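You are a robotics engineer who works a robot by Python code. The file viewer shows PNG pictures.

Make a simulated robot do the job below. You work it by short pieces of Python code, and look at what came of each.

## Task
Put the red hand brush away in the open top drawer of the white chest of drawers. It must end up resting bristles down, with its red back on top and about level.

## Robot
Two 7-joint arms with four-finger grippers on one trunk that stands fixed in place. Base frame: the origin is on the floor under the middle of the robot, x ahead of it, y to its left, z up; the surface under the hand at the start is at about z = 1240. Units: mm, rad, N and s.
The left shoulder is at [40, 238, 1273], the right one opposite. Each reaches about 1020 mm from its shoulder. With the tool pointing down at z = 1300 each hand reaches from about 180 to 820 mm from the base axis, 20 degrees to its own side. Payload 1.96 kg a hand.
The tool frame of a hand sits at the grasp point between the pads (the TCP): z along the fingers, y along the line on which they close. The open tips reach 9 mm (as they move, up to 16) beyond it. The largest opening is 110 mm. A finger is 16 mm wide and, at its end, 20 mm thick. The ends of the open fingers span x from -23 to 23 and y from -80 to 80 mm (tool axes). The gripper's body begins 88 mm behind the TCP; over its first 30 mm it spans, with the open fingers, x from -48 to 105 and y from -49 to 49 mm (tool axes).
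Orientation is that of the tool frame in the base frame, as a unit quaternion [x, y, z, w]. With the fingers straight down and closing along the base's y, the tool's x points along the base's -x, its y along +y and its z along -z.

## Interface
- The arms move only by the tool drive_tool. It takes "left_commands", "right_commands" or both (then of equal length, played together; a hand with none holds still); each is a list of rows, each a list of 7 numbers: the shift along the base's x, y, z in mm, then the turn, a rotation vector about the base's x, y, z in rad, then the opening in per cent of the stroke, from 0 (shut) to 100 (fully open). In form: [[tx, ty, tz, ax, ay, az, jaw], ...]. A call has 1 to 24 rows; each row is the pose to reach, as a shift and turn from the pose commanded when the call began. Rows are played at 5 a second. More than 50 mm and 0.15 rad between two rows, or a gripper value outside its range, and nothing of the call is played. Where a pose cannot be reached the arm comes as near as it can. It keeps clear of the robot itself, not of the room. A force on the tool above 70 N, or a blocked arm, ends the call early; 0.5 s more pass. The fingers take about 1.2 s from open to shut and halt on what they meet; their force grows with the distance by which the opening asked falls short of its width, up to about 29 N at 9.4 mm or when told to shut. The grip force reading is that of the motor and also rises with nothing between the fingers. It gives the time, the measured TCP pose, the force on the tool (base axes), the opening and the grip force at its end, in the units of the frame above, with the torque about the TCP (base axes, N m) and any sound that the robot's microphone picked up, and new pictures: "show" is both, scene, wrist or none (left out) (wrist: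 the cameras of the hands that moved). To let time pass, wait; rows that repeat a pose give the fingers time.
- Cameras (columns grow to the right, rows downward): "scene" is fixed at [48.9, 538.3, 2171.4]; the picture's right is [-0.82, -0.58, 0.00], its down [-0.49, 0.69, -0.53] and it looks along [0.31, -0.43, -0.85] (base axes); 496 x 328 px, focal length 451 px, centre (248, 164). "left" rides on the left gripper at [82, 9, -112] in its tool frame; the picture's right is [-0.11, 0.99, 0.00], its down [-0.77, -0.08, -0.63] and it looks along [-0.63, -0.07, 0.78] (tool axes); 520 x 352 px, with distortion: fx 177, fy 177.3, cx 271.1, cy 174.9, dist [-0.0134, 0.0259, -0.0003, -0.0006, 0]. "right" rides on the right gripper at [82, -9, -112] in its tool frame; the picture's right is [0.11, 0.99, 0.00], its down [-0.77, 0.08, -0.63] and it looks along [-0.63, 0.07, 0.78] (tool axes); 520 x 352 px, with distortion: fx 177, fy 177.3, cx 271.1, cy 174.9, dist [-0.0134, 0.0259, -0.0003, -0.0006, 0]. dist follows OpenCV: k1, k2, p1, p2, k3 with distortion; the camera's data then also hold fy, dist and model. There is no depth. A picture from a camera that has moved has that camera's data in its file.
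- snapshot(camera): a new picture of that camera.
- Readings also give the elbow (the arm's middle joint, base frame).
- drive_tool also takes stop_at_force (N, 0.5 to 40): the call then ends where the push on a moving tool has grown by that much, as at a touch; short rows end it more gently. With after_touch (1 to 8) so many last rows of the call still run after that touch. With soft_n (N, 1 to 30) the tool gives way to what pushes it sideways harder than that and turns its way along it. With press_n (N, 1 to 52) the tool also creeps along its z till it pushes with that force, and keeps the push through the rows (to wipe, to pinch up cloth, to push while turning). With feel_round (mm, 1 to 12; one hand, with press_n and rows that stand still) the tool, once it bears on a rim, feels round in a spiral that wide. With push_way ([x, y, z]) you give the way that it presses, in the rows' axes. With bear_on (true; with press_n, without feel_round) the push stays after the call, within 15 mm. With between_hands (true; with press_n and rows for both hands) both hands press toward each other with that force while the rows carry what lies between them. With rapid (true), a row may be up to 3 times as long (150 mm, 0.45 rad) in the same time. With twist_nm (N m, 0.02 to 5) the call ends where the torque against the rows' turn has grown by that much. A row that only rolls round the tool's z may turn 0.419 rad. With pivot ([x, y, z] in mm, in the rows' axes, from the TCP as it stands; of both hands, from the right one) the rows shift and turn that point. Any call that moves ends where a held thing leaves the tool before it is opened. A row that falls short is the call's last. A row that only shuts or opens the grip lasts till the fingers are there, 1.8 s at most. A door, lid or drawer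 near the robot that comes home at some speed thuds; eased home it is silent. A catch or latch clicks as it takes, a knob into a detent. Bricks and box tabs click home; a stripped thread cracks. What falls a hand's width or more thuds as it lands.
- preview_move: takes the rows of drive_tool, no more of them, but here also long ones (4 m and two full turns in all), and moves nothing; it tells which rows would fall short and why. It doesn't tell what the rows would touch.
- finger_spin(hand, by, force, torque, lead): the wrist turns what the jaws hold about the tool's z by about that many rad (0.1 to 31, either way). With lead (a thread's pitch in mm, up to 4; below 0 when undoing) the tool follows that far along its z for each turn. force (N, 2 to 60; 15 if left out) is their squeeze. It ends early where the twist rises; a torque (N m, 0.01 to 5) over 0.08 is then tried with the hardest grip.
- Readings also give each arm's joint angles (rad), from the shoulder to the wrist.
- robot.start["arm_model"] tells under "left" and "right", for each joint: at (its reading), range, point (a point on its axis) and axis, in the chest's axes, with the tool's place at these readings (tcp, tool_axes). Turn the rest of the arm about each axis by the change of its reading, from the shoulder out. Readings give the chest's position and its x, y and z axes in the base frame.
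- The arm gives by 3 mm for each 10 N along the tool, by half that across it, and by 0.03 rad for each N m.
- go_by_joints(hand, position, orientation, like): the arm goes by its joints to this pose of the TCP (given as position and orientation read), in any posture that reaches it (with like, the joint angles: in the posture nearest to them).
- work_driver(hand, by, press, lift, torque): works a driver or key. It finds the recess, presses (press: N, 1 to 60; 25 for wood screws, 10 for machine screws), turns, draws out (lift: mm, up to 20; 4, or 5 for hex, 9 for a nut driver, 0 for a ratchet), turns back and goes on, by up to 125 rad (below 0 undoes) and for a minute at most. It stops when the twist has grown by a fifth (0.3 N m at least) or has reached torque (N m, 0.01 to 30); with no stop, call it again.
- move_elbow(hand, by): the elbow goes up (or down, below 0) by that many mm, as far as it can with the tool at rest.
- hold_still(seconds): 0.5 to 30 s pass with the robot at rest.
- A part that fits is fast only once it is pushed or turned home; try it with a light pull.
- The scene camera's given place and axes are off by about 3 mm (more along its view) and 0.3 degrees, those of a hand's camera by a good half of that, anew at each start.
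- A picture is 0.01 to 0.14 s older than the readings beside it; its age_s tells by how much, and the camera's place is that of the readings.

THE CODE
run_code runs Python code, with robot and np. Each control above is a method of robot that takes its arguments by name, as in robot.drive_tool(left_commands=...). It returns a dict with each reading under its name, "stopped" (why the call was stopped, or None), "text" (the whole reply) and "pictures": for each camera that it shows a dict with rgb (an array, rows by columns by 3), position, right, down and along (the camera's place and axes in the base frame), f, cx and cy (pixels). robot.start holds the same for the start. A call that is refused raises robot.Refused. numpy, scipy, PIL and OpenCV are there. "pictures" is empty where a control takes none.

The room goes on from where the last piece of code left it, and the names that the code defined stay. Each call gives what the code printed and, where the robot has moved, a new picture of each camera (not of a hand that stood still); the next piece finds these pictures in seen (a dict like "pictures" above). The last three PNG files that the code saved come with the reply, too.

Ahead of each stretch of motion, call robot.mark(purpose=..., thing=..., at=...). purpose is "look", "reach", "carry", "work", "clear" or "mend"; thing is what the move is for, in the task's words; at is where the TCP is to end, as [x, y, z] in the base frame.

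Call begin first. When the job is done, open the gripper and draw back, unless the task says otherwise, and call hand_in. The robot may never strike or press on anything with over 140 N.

Request:
begin()

```text
The code runs in /workdir/runs/start0.
clock: 0.0
left_position: [398.3, 203.9, 1267.3]
left_orientation: [-0.001, 1.0, -0.001, -0.001]
left_force: [-0.8, 0.4, 0.2]
left_ft_torque: [0.03, 0.02, -0.04]
left_width: 109.9
left_grasp_force: 0.0
left_joint angles: [1.806, 0.761, -1.157, 2.206, -2.019, 2.461, -2.524]
left_elbow: [369.3, 521.6, 1364.6]
right_position: [336.4, -543.6, 1374.0]
right_orientation: [0.0, 1.0, 0.0, 0.0]
right_force: [-0.3, -0.7, 0.4]
right_ft_torque: [-0.01, 0.01, -0.02]
right_width: 109.9
right_grasp_force: 0.1
right_joint angles: [0.239, 2.447, -0.202, 1.826, -1.278, 1.792, 2.595]
right_elbow: [-11.4, -526.3, 1608.0]
chest position: [-0.1, 0.3, 1274.4]
chest axes: [[1.0, 0.0, 0.0], [0.0, 1.0, 0.0], [0.0, 0.0, 1.0]]
at 0 s; pictures: scene, right, left
```

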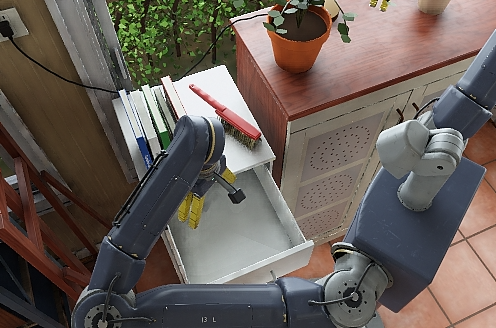

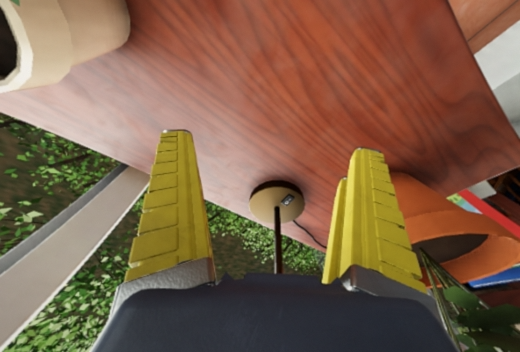

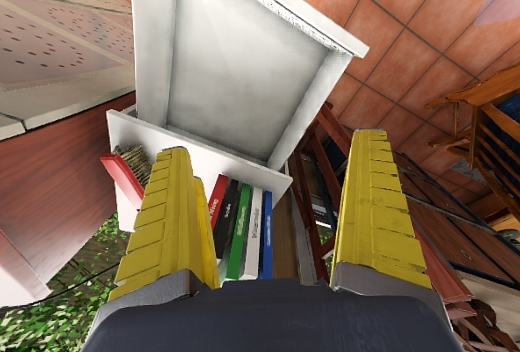

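```python
from PIL import Image
import cv2
print(robot.start.keys())
P=robot.start['pictures']
for k,p in P.items():
    print(k,{a:b for a,b in p.items() if a!='rgb'})
def up(p,name,box=None,s=3):
    im=Image.fromarray(p['rgb'])
    if box: im=im.crop(box)
    im=im.resize((im.width*s,im.height*s),Image.LANCZOS); im.save(name)
up(P['scene'],'s.png',s=3)
up(P['scene'],'s2.png',(160,55,300,185),s=8)
up(P['left'],'l.png',s=3)
print(robot.start['arm_model'])
```

```text
dict_keys(['stopped', 'text', 'clock', 'left_position', 'left_orientation', 'left_force', 'left_ft_torque', 'left_width', 'left_grasp_force', 'left_joint angles', 'left_elbow', 'right_position', 'right_orientation', 'right_force', 'right_ft_torque', 'right_width', 'right_grasp_force', 'right_joint angles', 'right_elbow', 'chest position', 'chest axes', 'pictures', 'arm_model'])
scene {'position': array([  48.9,  538.3, 2171.4]), 'right': array([-0.8151, -0.5793,  0.    ]), 'down': array([-0.4916,  0.6916, -0.5292]), 'along': array([ 0.3066, -0.4313, -0.8485]), 'f': 450.6, 'cx': 248.0, 'cy': 164.0, 'age_s': 0.029}
right {'position': array([ 253.2, -552.3, 1487.5]), 'right': array([-0.1073,  0.9943,  0.0014]), 'down': array([0.7721, 0.0824, 0.6302]), 'along': array([ 0.6264,  0.0687, -0.7764]), 'f': 177.0, 'cx': 271.1, 'cy': 174.9, 'fy': 177.3, 'dist': array([-0.0134,  0.0259, -0.0003, -0.0006,  0.    ]), 'model': 'radial', 'age_s': 0.019}
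left {'position': array([ 314.2,  213.5, 1378.1]), 'right': array([ 0.1069,  0.9943, -0.0023]), 'down': array([ 0.7727, -0.0816,  0.6295]), 'along': array([ 0.6257, -0.0691, -0.7769]), 'f': 177.0, 'cx': 271.1, 'cy': 174.9, 'fy': 177.3, 'dist': array([-0.0134,  0.0259, -0.0003, -0.0006,  0.    ]), 'model': 'radial', 'age_s': 0.026}
{'left': {'at': [1.80694, 0.76184, -1.15646, 2.20627, -2.01882, 2.46004, -2.52462], 'range': [[-1.15192, 2.96706], [-0.40143, 2.56563], [-2.56563, 2.56563], [0.03491, 2.51327], [-2.86234, 2.86234], [-2.86234, 2.86234], [-3.00197, 3.00197]], 'point': [[40.0, 161.1, 0.0], [40.0, 238.3, 0.0], [133.4, 329.9, 22.5], [368.5, 521.8, 92.8], [397.6, 423.6, 144.5], [397.8, 203.4, 222.4], [397.7, 203.3, 167.4]], 'axis': [[0.0, -1.0, 0.0], [-0.234, 0.0, 0.9722], [-0.7035, -0.6902, -0.1693], [0.4843, -0.2913, -0.825], [-0.0009, 0.9428, -0.3334], [0.5007, 0.7074, 0.4988], [0.0008, 0.0013, 1.0]], 'slides': [False, False, False, False, False, False, False], 'tcp': [397.6, 203.1, -5.5], 'tool_axes': [[-1.0, -0.001, 0.0008], [-0.001, 1.0, -0.0013], [-0.0008, -0.0013, -1.0]]}, 'right': {'at': [0.23841, 2.44643, -0.20176, 1.82579, -1.27845, 1.79245, 2.59583], 'range': [[-1.15192, 2.96706], [-0.40143, 2.56563], [-2.56563, 2.56563], [0.03491, 2.51327], [-2.86234, 2.86234], [-2.86234, 2.86234], [-3.00197, 3.00197]], 'point': [[40.0, -161.1, 0.0], [40.0, -238.3, 0.0], [15.9, -323.3, 99.1], [-7.8, -526.8, 333.8], [104.1, -547.2, 349.2], [336.8, -544.3, 329.4], [336.8, -544.2, 274.4]], 'axis': [[0.0, -1.0, 0.0], [-0.9717, 0.0, -0.2362], [-0.1814, -0.6404, 0.7463], [0.0465, 0.7524, 0.657], [0.9963, 0.0126, -0.0849], [0.4501, 0.7402, -0.4996], [0.0004, 0.0005, -1.0]], 'slides': [False, False, False, False, False, False, False], 'tcp': [336.9, -544.1, 101.5], 'tool_axes':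 [[-1.0, 0.0005, -0.0004], [0.0005, 1.0, 0.0005], [0.0004, 0.0005, -1.0]]}}
at 0 s; pictures: s.png, s2.png, l.png
```

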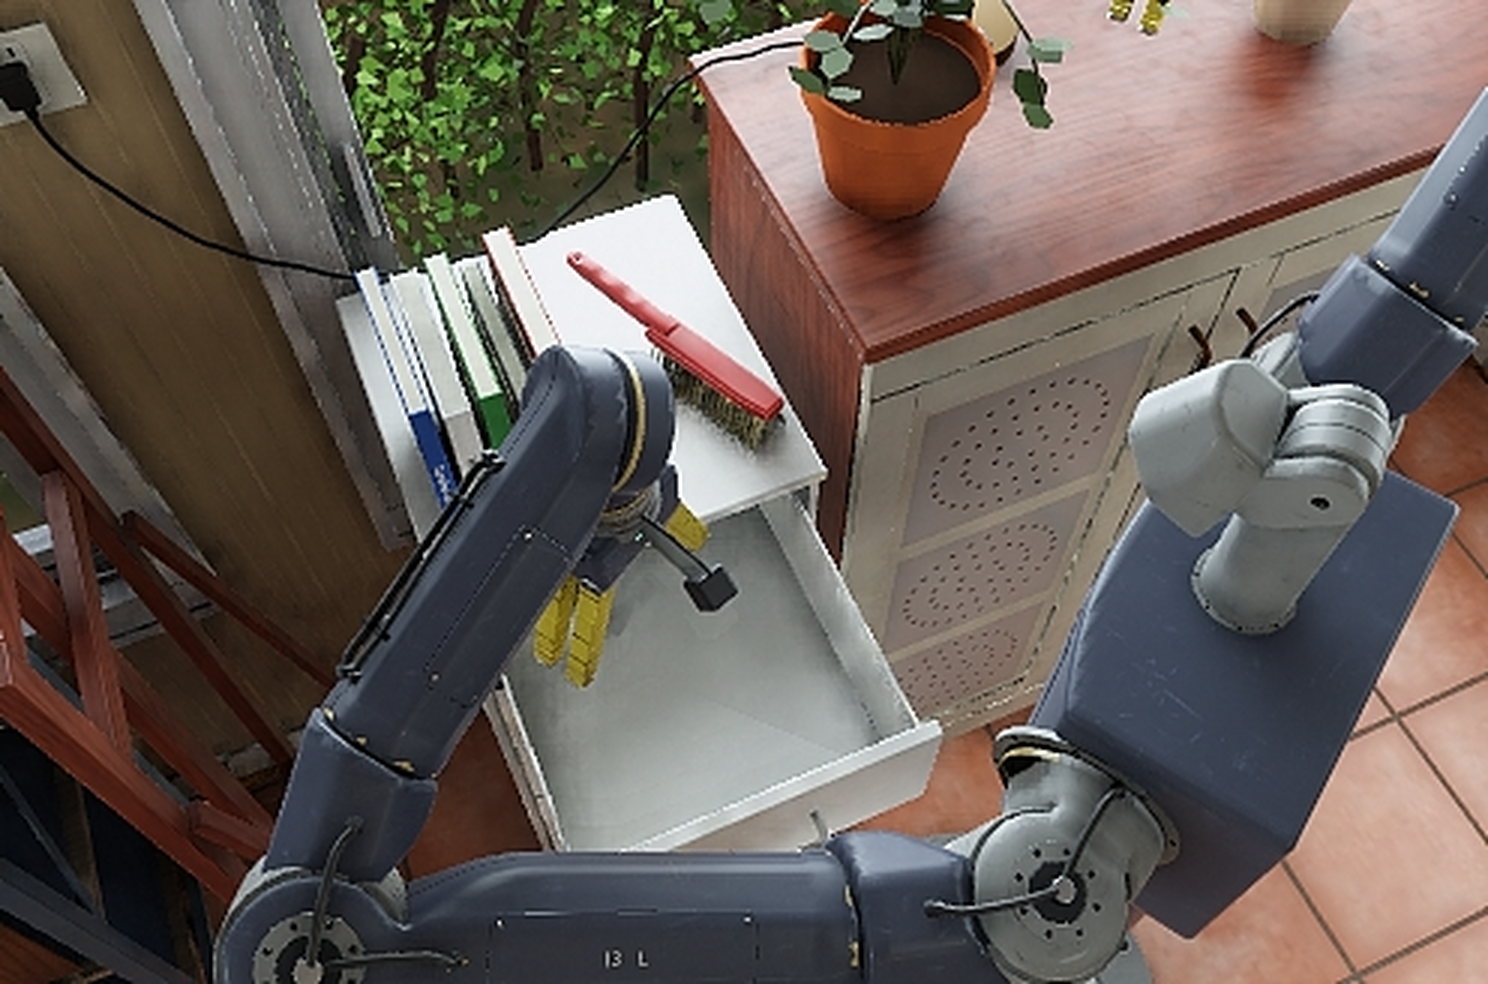

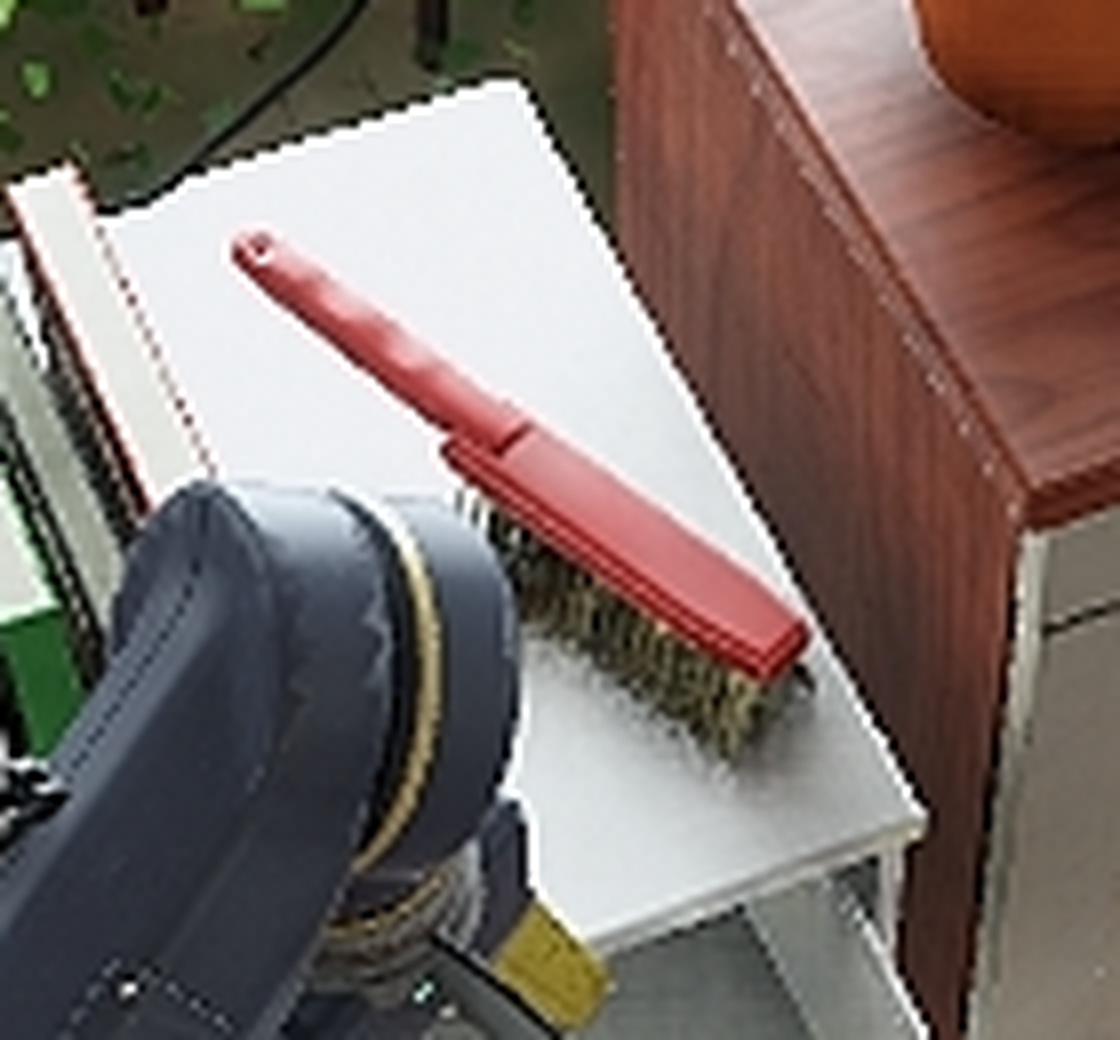

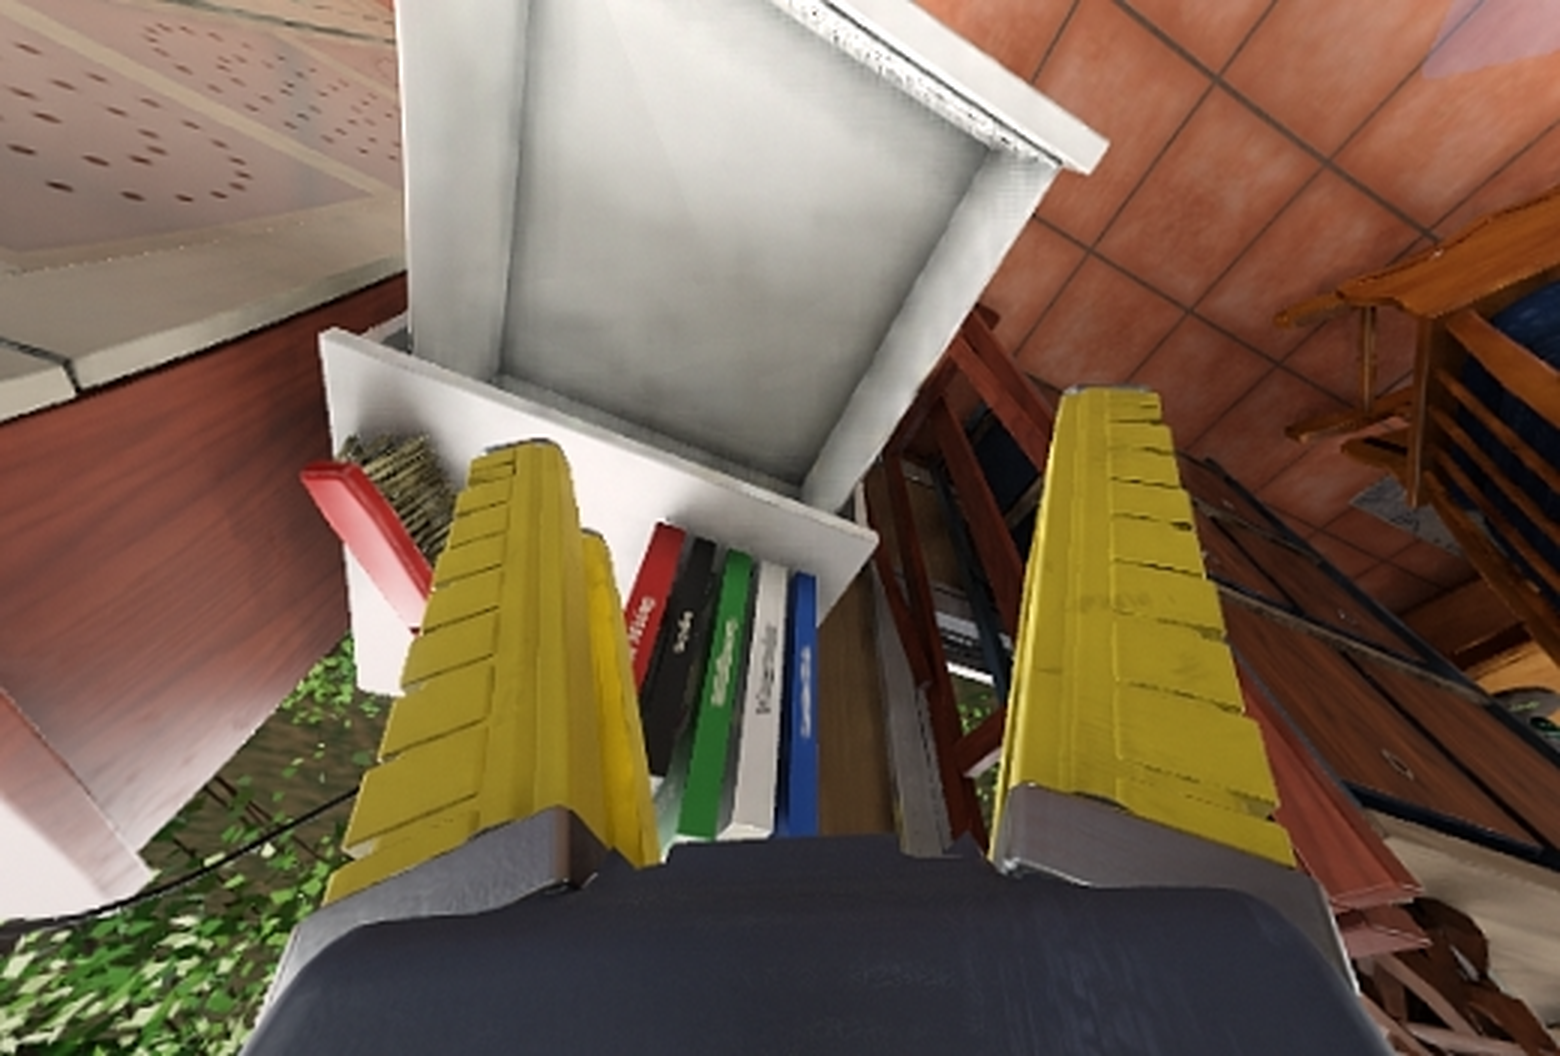

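```python
def ray(p,u,v):
    if 'dist' in p:
        K=np.array([[p['f'],0,p['cx']],[0,p['fy'],p['cy']],[0,0,1]])
        x,y=cv2.undistortPoints(np.array([[[u,v]]],float),K,np.array(p['dist']))[0,0]
    else:
        x,y=(u-p['cx'])/p['f'],(v-p['cy'])/p['f']
    d=x*p['right']+y*p['down']+p['along']
    return np.array(p['position']),d/np.linalg.norm(d)
def tri(*rs):
    A=np.zeros((3,3));b=np.zeros(3)
    for o,d in rs:
        M=np.eye(3)-np.outer(d,d);A+=M;b+=M@o
    X=np.linalg.solve(A,b)
    return X.round(1),[round(float(np.linalg.norm(np.cross(X-o,d))),1) for o,d in rs]
def onz(p,u,v,z):
    o,d=ray(p,u,v);return (o+d*(z-o[2])/d[2]).round(1)
def proj(p,X):
    X=np.atleast_2d(X)-p['position']
    c=np.stack([X@p['right'],X@p['down'],X@p['along']],1)
    if 'dist' in p:
        K=np.array([[p['f'],0,p['cx']],[0,p['fy'],p['cy']],[0,0,1]])
        return cv2.projectPoints(c,np.zeros(3),np.zeros(3),K,np.array(p['dist']))[0][:,0]
    return np.stack([c[:,0]/c[:,2]*p['f']+p['cx'],c[:,1]/c[:,2]*p['f']+p['cy']],1)
S=P['scene'];L=P['left'];Rr=P['right']
print('top FR',tri(ray(S,275.2,156.5),ray(L,320/3,333/3)))
print('top BR',tri(ray(S,224.8,65),ray(L,358/3,690/3)))
print('brush c1',tri(ray(S,260.6,133.1),ray(L,301/3,473/3)))
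print('brush c2',tri(ray(S,255,137.5),ray(L,343/3,478/3)))
up(L,'l2.png',(85,95,205,245),s=8)
up(S,'s3.png',(150,140,330,300),s=7)
up(Rr,'r2.png',(400,140,520,300),s=7)
```

```text
top FR (array([ 398.9,  -95.8, 1055.1]), [2.9, 2.9])
top BR (array([ 742.1, -304.4, 1057.7]), [1.5, 1.5])
brush c1 (array([ 459.6, -106.6, 1113.5]), [2.8, 2.8])
brush c2 (array([ 464.1,  -84. , 1114.4]), [2.2, 2.2])
at 0 s; pictures: l2.png, s3.png, r2.png
```

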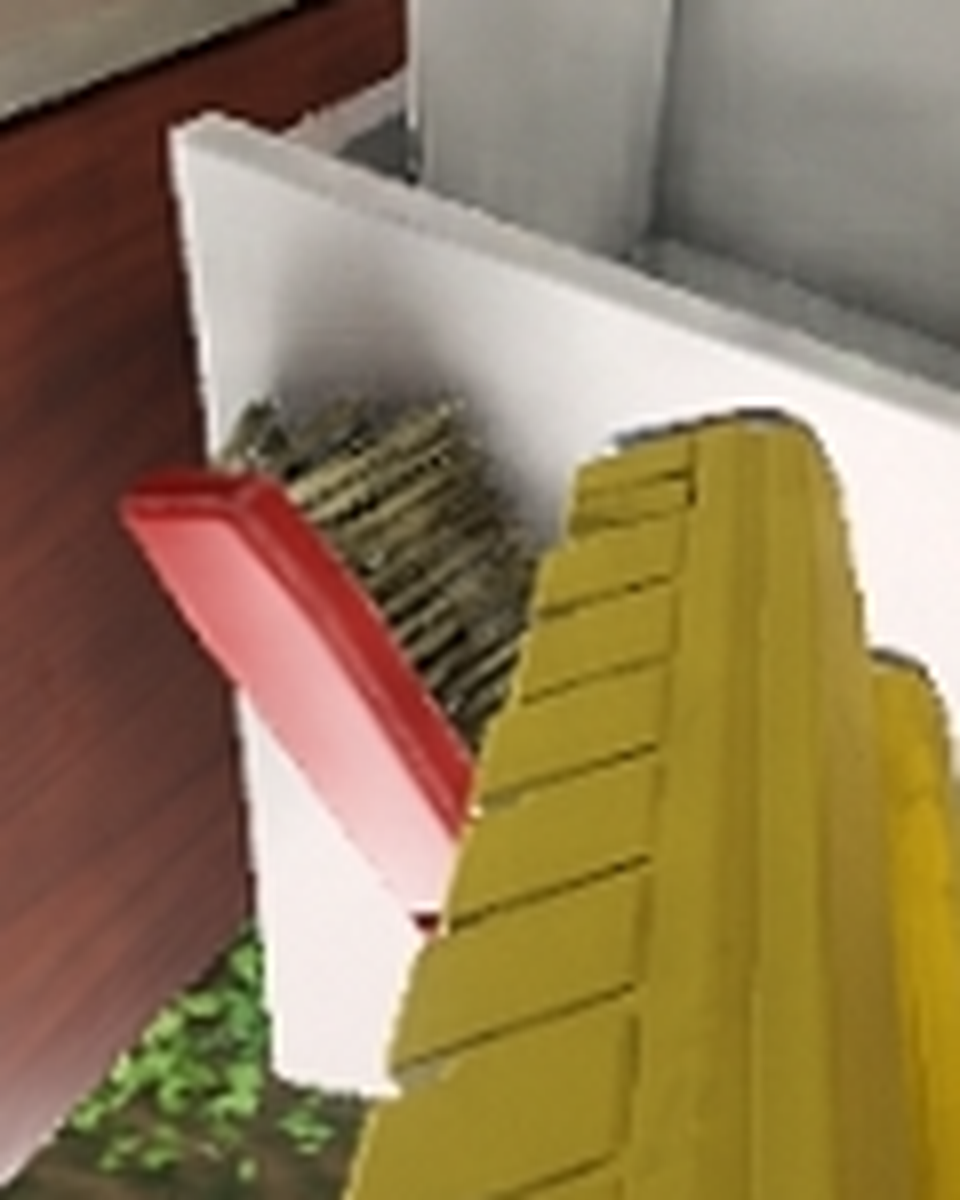

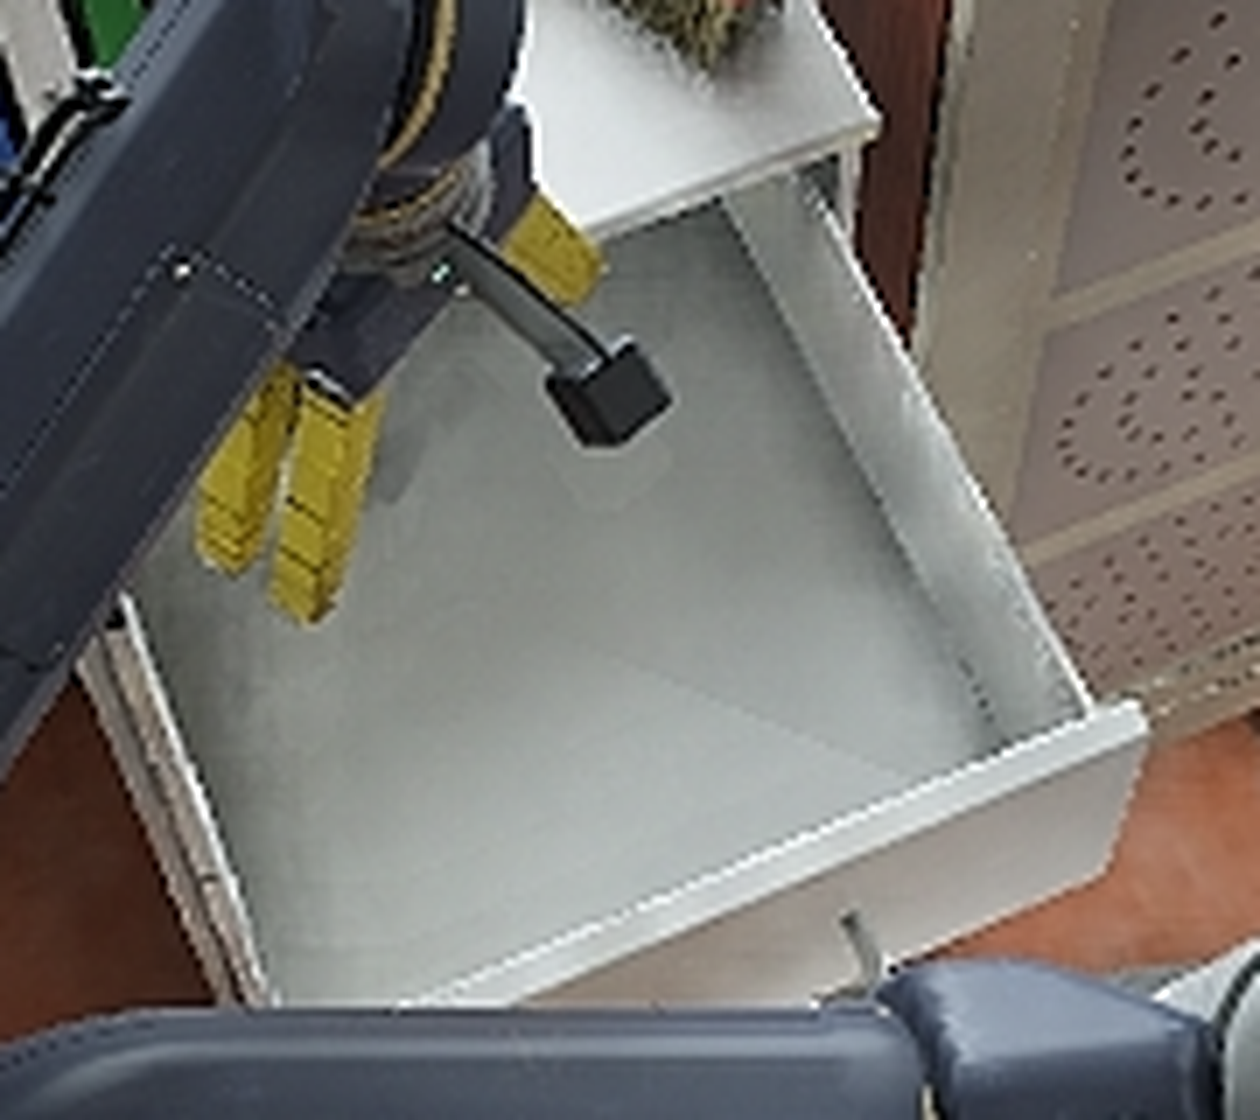

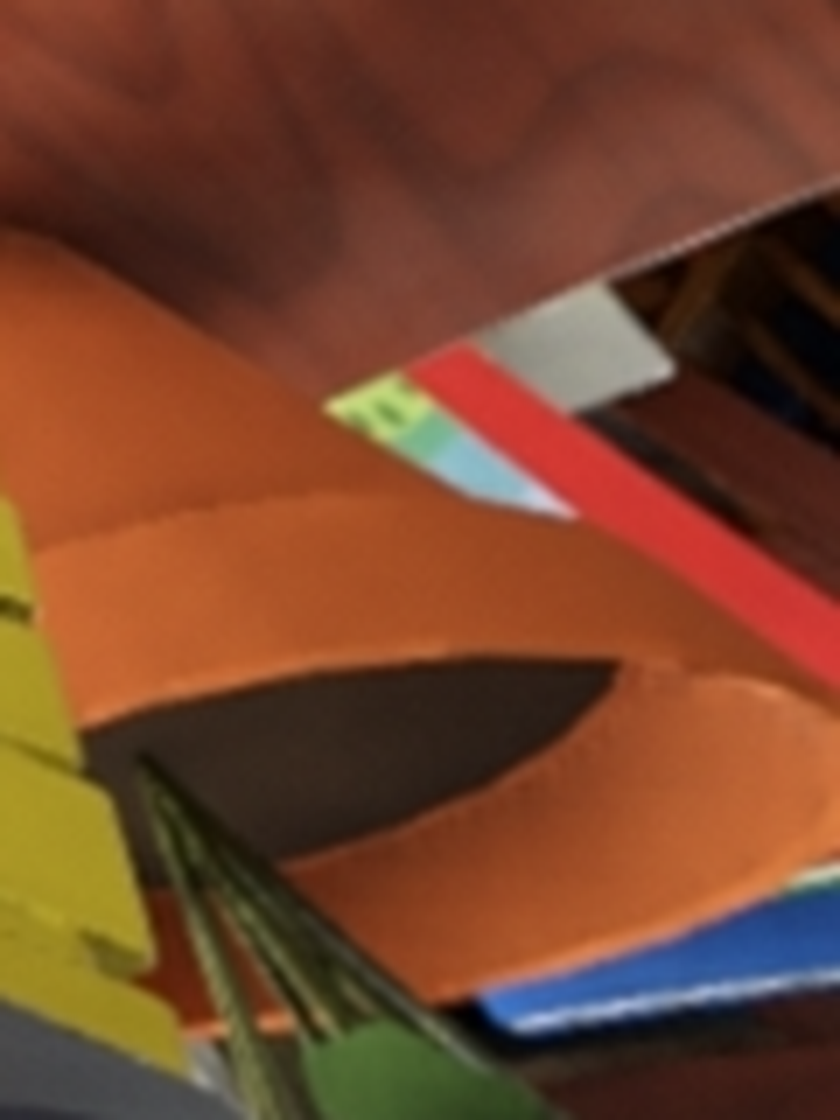

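```python
s2=lambda x,y:(160+x/8-0.5,55+y/8-0.5)
s3=lambda x,y:(150+x/7-.5,140+y/7-.5)
l2=lambda x,y:(85+x/8-.5,95+y/8-.5)
f3=lambda x,y:(x/3-.5,y/3-.5)
print('top FR',tri(ray(S,*s2(922,812)),ray(L,*l2(172,130))))
print('top BR',tri(ray(S,*s2(520,78)),ray(L,*l2(275,1078))))
print('brush c1',tri(ray(S,*s2(803,622)),ray(L,*l2(124,508))))
print('brush c2',tri(ray(S,*s2(760,655)),ray(L,*l2(236,512))))
zt=1056
print('top FL',onz(L,*f3(878,540),zt),'BL',onz(S,*f3(337,300),zt))
for n,q in dict(tipR=(803,622),tipL=(760,655),neckR=(530,422),neckL=(450,440),handle_end=(245,240),hole=(260,252),hmid=(380,340),hneck=(500,425)).items():
    print(n,onz(S,*s2(*q),1114),onz(S,*s2(*q),1120))
print('sideboard corners',onz(S,*f3(866,348),1240),onz(S,*f3(690,58),1240), tri(ray(S,*f3(690,58)),ray(L,*f3(138,893))))
print('books base front',[onz(L,*f3(*q),zt) for q in [(660,522),(685,528),(815,575)]])
for z in (1240,1260,1280): print('red book top',z,[onz(S,*f3(*q),z) for q in [(508,229),(484,236),(560,345)]])
print('green book top front', tri(ray(S,*f3(490,396)),ray(L,*f3(697,836))), 'white',tri(ray(S,*f3(455,413)),ray(L,*f3(752,826))))
# chest frame
FR=np.array([399,-96.]);BR=np.array([742,-304.])
u=(BR-FR)/np.linalg.norm(BR-FR);v=np.array([-u[1],u[0]]);print(u,v,np.degrees(np.arctan2(u[1],u[0])))
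cf=lambda X:np.round([ (X[:2]-FR)@u,(X[:2]-FR)@v,X[2]],0)
for z in (1040,1030,1020,1010,1000):
    print(z,'front top R inner',cf(onz(S,*s3(1133,700),z)),'mid',cf(onz(S,*s3(420,1003),z)),'L inner',cf(onz(L,*f3(1088,174),z)),cf(onz(L,*f3(830,0),z)),'L outer',cf(onz(L,*f3(1108,145),z)))
    print('   right wall top',cf(onz(S,*s3(1088,710),z)),cf(onz(S,*s3(800,175),z)),cf(onz(L,*f3(412,345),z)),cf(onz(L,*f3(402,10),z)),' left wall top',cf(onz(S,*s3(125,600),z)),cf(onz(S,*s3(275,1000),z)),cf(onz(L,*f3(1055,172),z)),cf(onz(L,*f3(836,510),z)))
for z in (960,940,930,920,910,900):
    print(z,'floor R',cf(onz(S,*s3(722,205),z)),cf(onz(S,*s3(985,745),z)),cf(onz(L,*f3(500,372),z)),cf(onz(L,*f3(527,10),z)),'floor L',cf(onz(L,*f3(803,485),z)),cf(onz(L,*f3(988,150),z)))
```

```text
top FR (array([ 398.8,  -94.2, 1058.3]), [4.1, 4.1])
top BR (array([ 747.6, -312.2, 1051.6]), [3.1, 3.1])
brush c1 (array([ 461.8, -108.2, 1113.1]), [4.1, 4.1])
brush c2 (array([ 467.9,  -90.3, 1108.3]), [4.2, 4.2])
top FL [ 593.   233.5 1056. ] BL [ 948.6   25.5 1056. ]
tipR [ 465.7 -107.3 1114. ] [ 463.3 -103.6 1120. ]
tipL [ 470.   -86.3 1114. ] [ 467.6  -82.8 1120. ]
neckR [ 601.7 -124.1 1114. ] [ 598.6 -120.4 1120. ]
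neckL [ 620.9  -99.9 1114. ] [ 617.7  -96.3 1120. ]
handle_end [ 746.3 -132.3 1114. ] [ 742.3 -128.5 1120. ]
hole [ 737.6 -130.9 1114. ] [ 733.7 -127.1 1120. ]
hmid [ 672.3 -123.  1114. ] [ 668.8 -119.2 1120. ]
hneck [ 610.  -116.5 1114. ] [ 606.8 -112.7 1120. ]
sideboard corners [ 386.4 -117.6 1240. ] [ 733.6 -327.6 1240. ] (array([ 745. , -346.9, 1221.1]), [3.1, 3.1])
books base front [array([ 556.8,   65.7, 1056. ]), array([ 564.7,   83.5, 1056. ]), array([ 626.2,  179.4, 1056. ])]
red book top 1240 [array([ 731.5,  -42.9, 1240. ]), array([ 743.9,  -23.5, 1240. ]), array([ 605.7,   34.2, 1240. ])]
red book top 1260 [array([ 716.9,  -30.4, 1260. ]), array([ 729. ,  -11.4, 1260. ]), array([ 593.7,   45. , 1260. ])]
red book top 1280 [array([ 702.2,  -17.9, 1280. ]), array([7.141e+02, 6.000e-01, 1.280e+03]), array([ 581.8,   55.8, 1280. ])]
green book top front (array([ 603.6,  121.7, 1265.4]), [0.9, 0.9]) white (array([ 623.1,  146.1, 1253.7]), [1.2, 1.2])
[ 0.85506387 -0.51852269] [0.51852269 0.85506387] -31.2332088314664
1040 front top R inner [-267.   20. 1040.] mid [-268.  312. 1040.] L inner [-264.  366. 1040.] [-264.  213. 1040.] L outer [-278.  366. 1040.]
   right wall top [-263.   37. 1040.] [-1.00e+00  3.90e+01  1.04e+03] [ -10.   39. 1040.] [-176.   41. 1040.]  left wall top [ -74.  361. 1040.] [-246.  360. 1040.] [-258.  349. 1040.] [  -7.  344. 1040.]
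1030 front top R inner [-263.   17. 1030.] mid [-265.  311. 1030.] L inner [-265.  370. 1030.] [-265.  213. 1030.] L outer [-279.  370. 1030.]
   right wall top [-260.   35. 1030.] [   5.   36. 1030.] [  -3.   34. 1030.] [-174.   36. 1030.]  left wall top [ -69.  361. 1030.] [-243.  360. 1030.] [-259.  353. 1030.] [  -0.  348. 1030.]
1020 front top R inner [-260.   14. 1020.] mid [-262.  311. 1020.] L inner [-266.  374. 1020.] [-266.  212. 1020.] L outer [-281.  375. 1020.]
   right wall top [-257.   32. 1020.] [  10.   33. 1020.] [   3.   28. 1020.] [-172.   31. 1020.]  left wall top [ -64.  361. 1020.] [-240.  360. 1020.] [-259.  357. 1020.] [   7.  352. 1020.]
1010 front top R inner [-257.   11. 1010.] mid [-259.  311. 1010.] L inner [-267.  379. 1010.] [-267.  212. 1010.] L outer [-282.  379. 1010.]
   right wall top [-254.   29. 1010.] [  16.   30. 1010.] [  10.   23. 1010.] [-171.   26. 1010.]  left wall top [ -59.  361. 1010.] [-236.  360. 1010.] [-260.  361. 1010.] [  13.  355. 1010.]
1000 front top R inner [-254.    8. 1000.] mid [-256.  310. 1000.] L inner [-268.  383. 1000.] [-268.  212. 1000.] L outer [-283.  383. 1000.]
   right wall top [-251.   26. 1000.] [  22.   27. 1000.] [  17.   18. 1000.] [-169.   20. 1000.]  left wall top [ -54.  361. 1000.] [-233.  360. 1000.] [-261.  364. 1000.] [  20.  359. 1000.]
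960 floor R [ 43.  55. 960.] [-235.   60.  960.] [ 37.  60. 960.] [-194.   60.  960.] floor L [ 33. 332. 960.] [-255.  333.  960.]
940 floor R [ 54.  50. 940.] [-228.   55.  940.] [ 50.  53. 940.] [-192.   52.  940.] floor L [ 46. 337. 940.] [-256.  338.  940.]
930 floor R [ 60.  47. 930.] [-225.   53.  930.] [ 56.  49. 930.] [-191.   48.  930.] floor L [ 52. 340. 930.] [-256.  341.  930.]
920 floor R [ 65.  45. 920.] [-222.   50.  920.] [ 63.  45. 920.] [-190.   44.  920.] floor L [ 59. 343. 920.] [-257.  343.  920.]
910 floor R [ 71.  42. 910.] [-218.   48.  910.] [ 69.  41. 910.] [-189.   40.  910.] floor L [ 65. 345. 910.] [-257.  346.  910.]
900 floor R [ 76.  40. 900.] [-215.   45.  900.] [ 76.  37. 900.] [-188.   37.  900.] floor L [ 71. 348. 900.] [-258.  349.  900.]
at 0 s; pictures: none, as the robot has not moved
```

```python
from scipy.spatial.transform import Rotation as Rot
from scipy.interpolate import CubicSpline
bf=lambda a,b,z:np.array([*(FR+a*u+b*v),z])
print('pot base',cf(onz(S,*f3(885,175),1240)),cf(onz(S,*f3(828,185),1240)))
for z in (1340,1370,1400): print('rim',z,cf(onz(S,*f3(900,60),z)),cf(onz(S,*f3(803,75),z)),'leaf',cf(onz(S,*f3(790,75),z+50)))
AM=robot.start['arm_model']['left']
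def fk(q):
    pts=np.array(AM['point'],float);ax=np.array(AM['axis'],float);t=np.array(AM['tcp'],float);T=np.array(AM['tool_axes'],float)
    for i in range(7):
        R=Rot.from_rotvec(ax[i]/np.linalg.norm(ax[i])*(q[i]-AM['at'][i]));o=pts[i].copy()
        pts[i+1:]=R.apply(pts[i+1:]-o)+o if i<6 else pts[i+1:]
        if i<6: ax[i+1:]=R.apply(ax[i+1:])
        t=R.apply(t-o)+o;T=R.apply(T)
    c=np.array([0,0,1273.5]);return pts+c,t+c,T
def path(p0,wps,n,yaw,j0,j1,ease=True):
    W=np.array([p0]+list(wps),float);d=np.r_[0,np.cumsum(np.linalg.norm(np.diff(W,axis=0),axis=1))]
    cs=CubicSpline(d/d[-1],W,bc_type='natural');rows=[]
    for i in range(1,n+1):
        t=i/n;s=t*t*(3-2*t) if ease else t
        rows.append([*(cs(s)-W[0]),0,0,yaw*s,j0+(j1-j0)*min(1,1.5*s)])
    return [[float(x) for x in r] for r in rows]
p0=np.array(robot.start['left_position'])
rows=path(p0,[bf(0,112,1250),np.array([560,-104,1195.])],14,np.radians(-7.5),100,68)
for r in rows: print(cf(p0+r[:3]),np.round(r,2))
print(robot.preview_move(left_commands=rows))
g=np.array([570,-111,1105.]);d=bf(-135,180,955)
print(d)
print(robot.preview_move(left_commands=[[*(g-p0),0,0,-.13,68],[*(g-p0+[0,0,50]),0,0,-.13,68],[*(d-p0+[0,0,200]),0,0,.45,68],[*(d-p0),0,0,.45,68]])['text'])
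```

```text
pot base [ 180. -133. 1240.] [ 190.  -78. 1240.]
rim 1340 [ 217. -157. 1340.] [ 234.  -68. 1340.] leaf [ 187.  -32. 1390.]
rim 1370 [ 187. -138. 1370.] [ 203.  -52. 1370.] leaf [ 155.  -17. 1420.]
rim 1400 [ 156. -119. 1400.] [ 172.  -37. 1400.] leaf [ 124.   -2. 1450.]
[-152.  252. 1267.] [ 8.90e-01 -5.61e+00 -2.00e-02  0.00e+00  0.00e+00 -0.00e+00  9.93e+01]
[-142.  240. 1267.] [ 3.400e+00 -2.131e+01 -8.000e-02  0.000e+00  0.000e+00 -1.000e-02
  9.734e+01]
[-126.  221. 1267.] [ 7.400e+00 -4.530e+01 -2.700e-01  0.000e+00  0.000e+00 -2.000e-02
  9.433e+01]
[-106.  198. 1266.] [ 1.305e+01 -7.559e+01 -8.900e-01  0.000e+00  0.000e+00 -3.000e-02
  9.048e+01]
[ -81.  173. 1265.] [ 2.0820e+01 -1.0991e+02 -2.4700e+00  0.0000e+00  0.0000e+00 -4.0000e-02
  8.6010e+01]
[ -54.  148. 1262.] [ 3.1480e+01 -1.4579e+02 -5.7200e+00  0.0000e+00  0.0000e+00 -5.0000e-02
  8.1110e+01]
[ -23.  125. 1256.] [ 4.5820e+01 -1.8075e+02 -1.1390e+01  0.0000e+00  0.0000e+00 -7.0000e-02
  7.6000e+01]
[   9.  108. 1247.] [ 6.4330e+01 -2.1252e+02 -1.9990e+01  0.0000e+00  0.0000e+00 -8.0000e-02
  7.0890e+01]
[  42.   96. 1236.] [ 8.6160e+01 -2.3986e+02 -3.1140e+01  0.0000e+00  0.0000e+00 -9.0000e-02
  6.8000e+01]
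[  73.   88. 1224.] [ 1.0882e+02 -2.6279e+02 -4.3240e+01  0.0000e+00  0.0000e+00 -1.0000e-01
  6.8000e+01]
[ 101.   83. 1213.] [ 1.2970e+02 -2.8142e+02 -5.4640e+01  0.0000e+00  0.0000e+00 -1.2000e-01
  6.8000e+01]
[ 122.   79. 1203.] [ 1.4659e+02 -2.9555e+02 -6.3940e+01  0.0000e+00  0.0000e+00 -1.2000e-01
  6.8000e+01]
[ 137.   77. 1197.] [ 1.5772e+02 -3.0466e+02 -7.0100e+01  0.0000e+00  0.0000e+00 -1.3000e-01
  6.8000e+01]
[ 142.   77. 1195.] [ 1.617e+02 -3.079e+02 -7.230e+01  0.000e+00  0.000e+00 -1.300e-01
  6.800e+01]
{'stopped': None, 'text': 'every row is in reach', 'every row is in reach': '', 'pictures': {}}
[376.90046305 127.91205967 955.        ]
every row is in reach
at 0 s; pictures: scene
```

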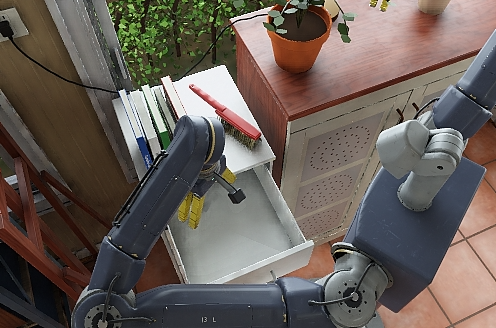

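```python
np.set_printoptions(suppress=True)
robot.mark(purpose='reach',thing='red hand brush',at=[570,-111,1105])
rows=path(p0,[bf(0,112,1250),np.array([563,-106,1185.])],14,np.radians(-7.5),100,68)
r=robot.drive_tool(left_commands=rows,show='both');print(r['text'])
L1=r['pictures']['left'];S1=r['pictures']['scene']
up(L1,'l.png',s=3);up(S1,'s.png',s=3)
pts,t,T=fk(r['left_joint angles']);print([cf(p) for p in pts[3:]])
```

```text
clock: 3.2
left_position: [562.5, -107.3, 1186.4]
left_orientation: [0.065, 0.998, 0.0, -0.002]
left_force: [0.3, -0.8, 0.4]
left_ft_torque: [0.0, 0.0, 0.04]
left_width: 75.4
left_grasp_force: 2.0
left_joint angles: [1.735, 0.035, -1.426, 1.419, -2.183, 2.168, -2.618]
left_elbow: [476.4, 221.0, 1349.2]
right_position: [336.6, -543.7, 1373.9]
right_orientation: [0.0, 1.0, 0.0, 0.0]
right_force: [0.6, 0.9, 0.7]
right_ft_torque: [0.0, -0.04, -0.01]
right_width: 109.9
right_grasp_force: 0.2
right_joint angles: [0.239, 2.447, -0.202, 1.826, -1.279, 1.792, 2.595]
right_elbow: [-11.4, -526.3, 1608.0]
left joints allow a turn about the tool's z of: [0.349, -5.934]
chest position: [0.0, 0.3, 1274.4]
chest axes: [[1.0, 0.0, -0.0001], [0.0, 1.0, 0.0], [0.0001, 0.0, 1.0]]
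[array([ -98.,  311., 1351.]), array([  -3.,  251., 1374.]), array([ 146.,   76., 1414.]), array([ 146.,   76., 1359.])]
at 3 s; pictures: scene, left, l.png, s.png
```

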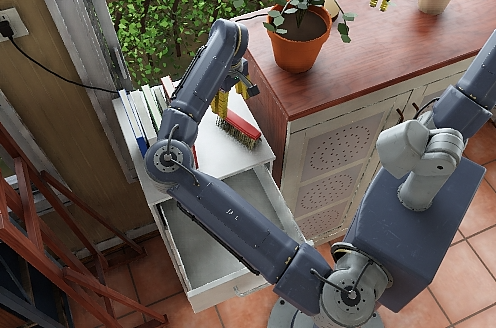

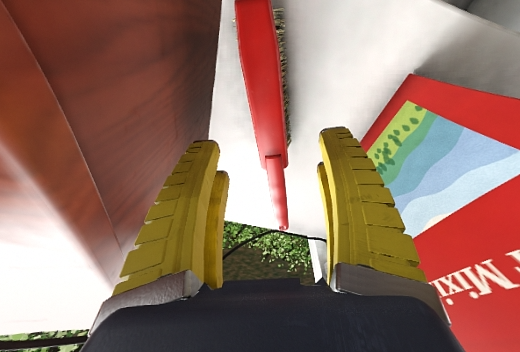

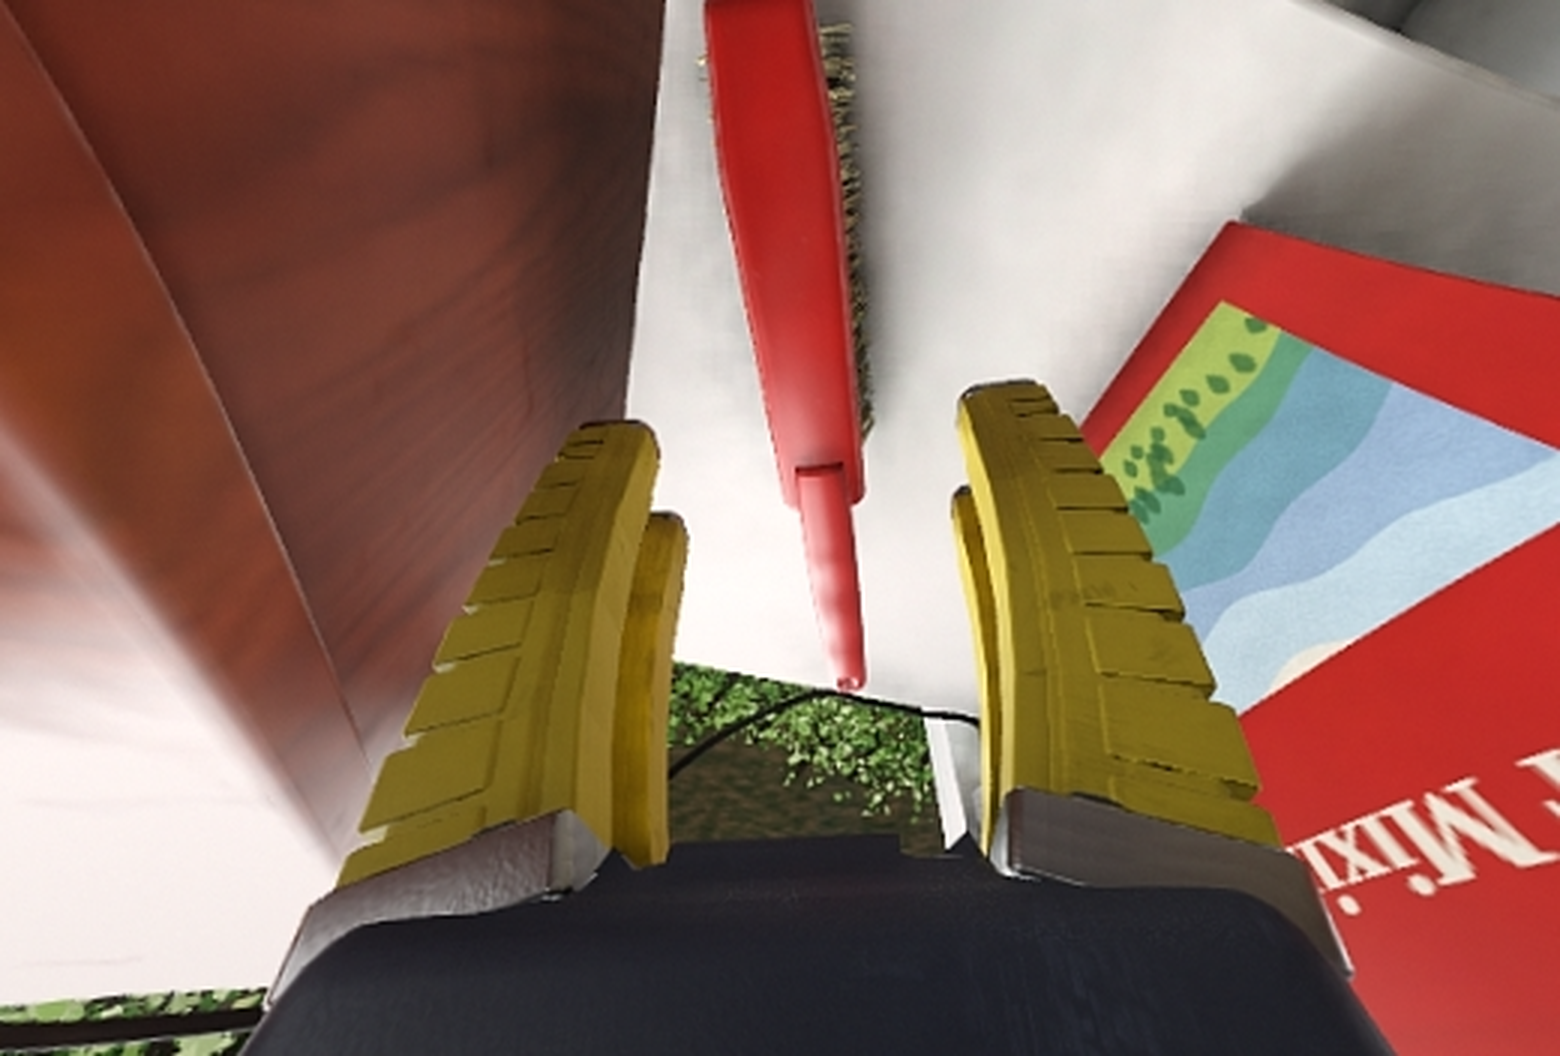

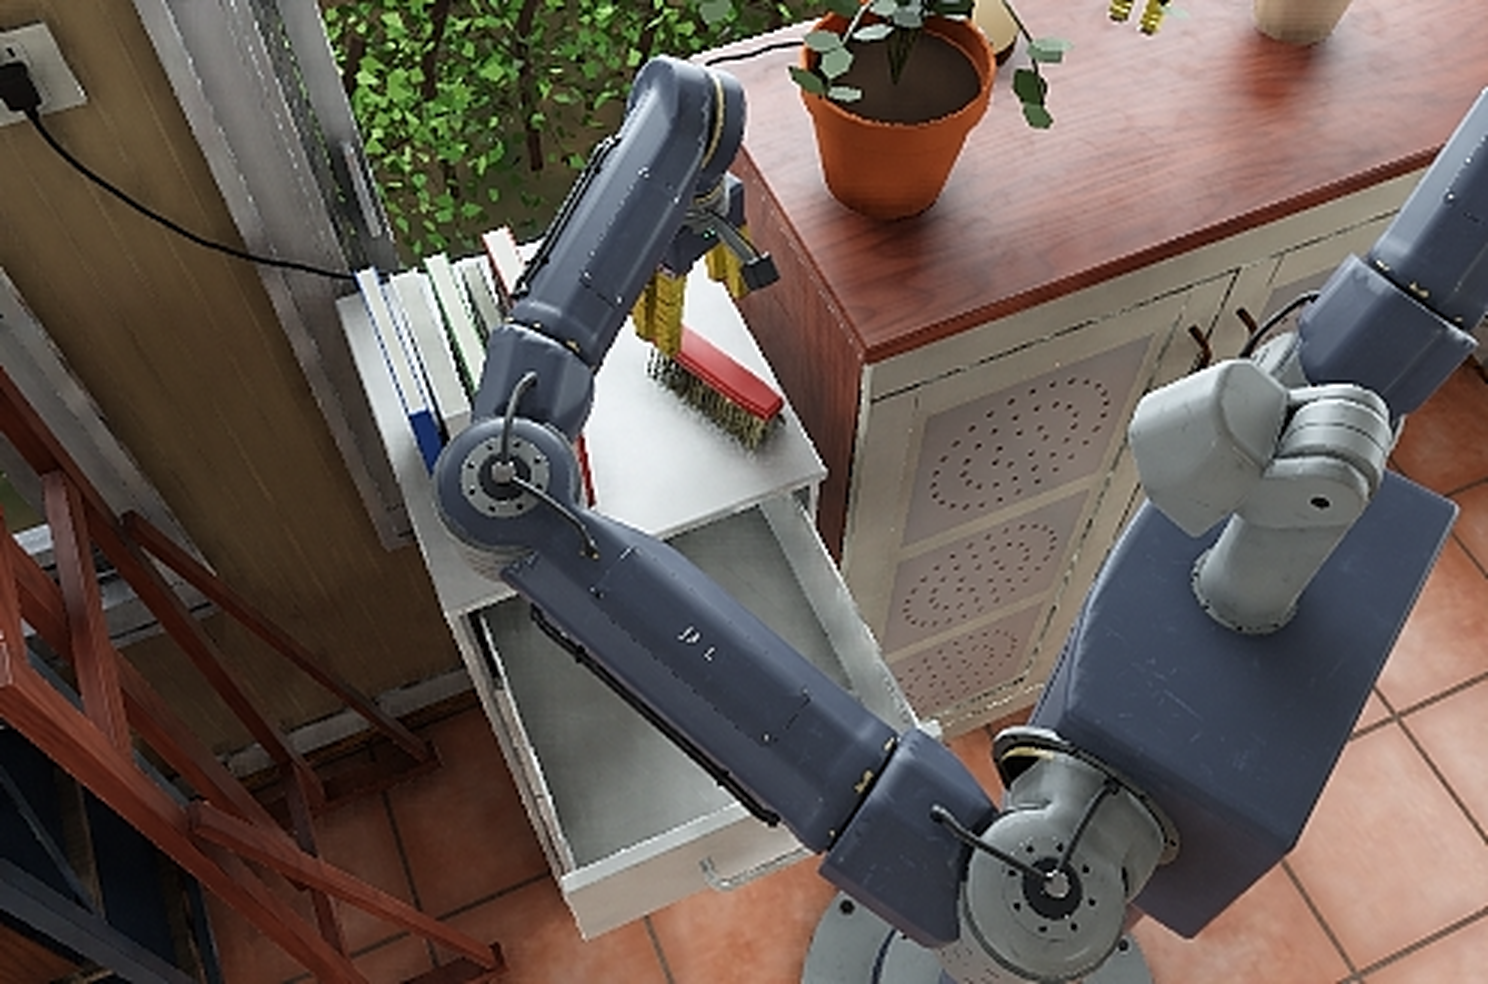

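```python
from scipy.optimize import least_squares
print('handle end',tri(ray(S,*s2(243,238)),ray(L1,*f3(850,691))))
print('handle root',tri(ray(S,*s2(512,432)),ray(L1,*f3(820,470))))
print('handle root R via L',tri(ray(L,*l2(415,922)),ray(L1,*f3(796,470))))
print('red book corner',tri(ray(L,*f3(660,522)),ray(L1,*f3(1230,222))))
for z in (1114,):
    for a,b in [((706,10),(806,5)),((716,140),(826,130)),((748,320),(842,310)),((783,495),(860,490))]:
        A=onz(L1,*f3(*a),z);B=onz(L1,*f3(*b),z);print(A,B,(A+B)/2,np.linalg.norm(A-B))
    print(onz(L1,*f3(850,691),1118))
# red book height: top edge at v of the cover
for z in (1260,1270,1280,1290,1300): print(z,cf(onz(S,*f3(508,229),z)),cf(onz(S,*f3(560,345),z)))
print(cf(onz(L1,*f3(1230,222),1056)))
def ik(p,yaw,ez,q0):
    Tt=Rot.from_rotvec([0,0,yaw]).apply(np.array([[-1,0,0],[0,1,0],[0,0,-1.]]))
    def f(q):
        pts,t,T=fk(q);return np.r_[t-p,300*(T-Tt).ravel(),pts[3][2]-ez]
    s=least_squares(f,q0);return s.x,s.cost
q0=np.array(r['left_joint angles'])
def bookdist(pts):
    best=1e9
    for a,b in ((pts[3],pts[4]),(pts[4],pts[5])):
        for s in np.linspace(0,1,30):
            c=cf(a+(b-a)*s);dd=np.maximum(np.maximum(np.array([48,215,1056])-c,c-np.array([240,355,1285])),0);best=min(best,np.linalg.norm(dd))
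    return best
for p,yaw,ezs in [([563,-107,1186],-.13,(1350,1420,1460,1490)),(g,-.13,(1300,1350,1380,1410,1440)),(d,.45,(1200,1300,1400))]:
    for ez in ezs:
        q,c=ik(np.array(p,float),yaw,ez,q0);pts,_,_=fk(q);print(np.round(p),ez,q.round(2),round(c,3),cf(pts[3]),cf(pts[4]),round(bookdist(pts)))
```

```text
handle end (array([ 745.6, -130.9, 1117.1]), [0.1, 0.1])
handle root (array([ 600.8, -115. , 1113.3]), [3.5, 3.5])
handle root R via L (array([ 592.6, -122.8, 1117.1]), [0.4, 0.4])
red book corner (array([ 559.1,   64.2, 1052.7]), [0.2, 0.2])
[ 459.6 -110.9 1114. ] [ 464.4  -86.8 1114. ] [ 462.    -98.85 1114.  ] 24.573359558676547
[ 483.9 -117.5 1114. ] [ 488.8  -87.2 1114. ] [ 486.35 -102.35 1114.  ] 30.69364755124422
[ 532.5 -124.  1114. ] [ 536.7  -92.6 1114. ] [ 534.6 -108.3 1114. ] 31.6796464626738
[ 604.8 -132.  1114. ] [ 609.8 -100.  1114. ] [ 607.3 -116.  1114. ] 32.38826948140329
[ 744.5 -130.8 1118. ]
1260 [ 238.  221. 1260.] [  93.  222. 1260.]
1270 [ 228.  222. 1270.] [  85.  223. 1270.]
1280 [ 219.  224. 1280.] [  78.  225. 1280.]
1290 [ 209.  226. 1290.] [  70.  226. 1290.]
1300 [ 200.  227. 1300.] [  62.  228. 1300.]
[  54.  217. 1056.]
[ 563 -107 1186] 1350 [ 1.73  0.03 -1.42  1.42 -2.19  2.17 -2.62] 0.0 [ -98.  311. 1350.] [  -3.  251. 1373.] 98
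[ 563 -107 1186] 1420 [ 1.92  0.04 -1.69  1.42 -1.79  1.84 -2.5 ] 0.0 [-114.  303. 1420.] [ -15.  244. 1426.] 140
[ 563 -107 1186] 1460 [ 2.03  0.01 -1.86  1.42 -1.57  1.66 -2.48] 0.0 [-123.  286. 1460.] [ -22.  232. 1456.] 160
[ 563 -107 1186] 1490 [ 2.11 -0.02 -1.99  1.42 -1.39  1.54 -2.49] 0.0 [-131.  267. 1490.] [ -28.  218. 1478.] 175
[ 570. -111. 1105.] 1300 [ 1.62  0.04 -1.49  1.44 -2.21  2.04 -2.55] 0.0 [ -93.  315. 1300.] [   3.  253. 1311.] 33
[ 570. -111. 1105.] 1350 [ 1.75  0.03 -1.67  1.44 -1.95  1.82 -2.45] 0.0 [ -98.  311. 1350.] [  -0.  250. 1349.] 61
[ 570. -111. 1105.] 1380 [ 1.83  0.02 -1.78  1.44 -1.8   1.69 -2.42] 0.0 [-101.  304. 1380.] [  -3.  245. 1371.] 78
[ 570. -111. 1105.] 1410 [ 1.91  0.   -1.9   1.44 -1.64  1.56 -2.4 ] 0.0 [-104.  291. 1410.] [  -5.  236. 1394.] 94
[ 570. -111. 1105.] 1440 [ 1.99 -0.03 -2.02  1.44 -1.47  1.43 -2.4 ] 0.0 [-108.  274. 1440.] [  -8.  222. 1416.] 110
[377. 128. 955.] 1200 [ 1.38  0.63 -1.66  2.38 -2.42  1.87 -1.53] 0.0 [-284.  491. 1200.] [-216.  399. 1189.] 186
[377. 128. 955.] 1300 [ 1.67  0.56 -2.01  2.38 -2.22  1.48 -1.28] 0.0 [-255.  481. 1300.] [-196.  393. 1258.] 186
[377. 128. 955.] 1400 [ 1.93  0.4  -2.34  2.38 -2.07  1.06 -1.06] 0.0 [-218.  435. 1400.] [-171.  361. 1327.] 186
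at 3 s; pictures: none, as the robot has not moved
```

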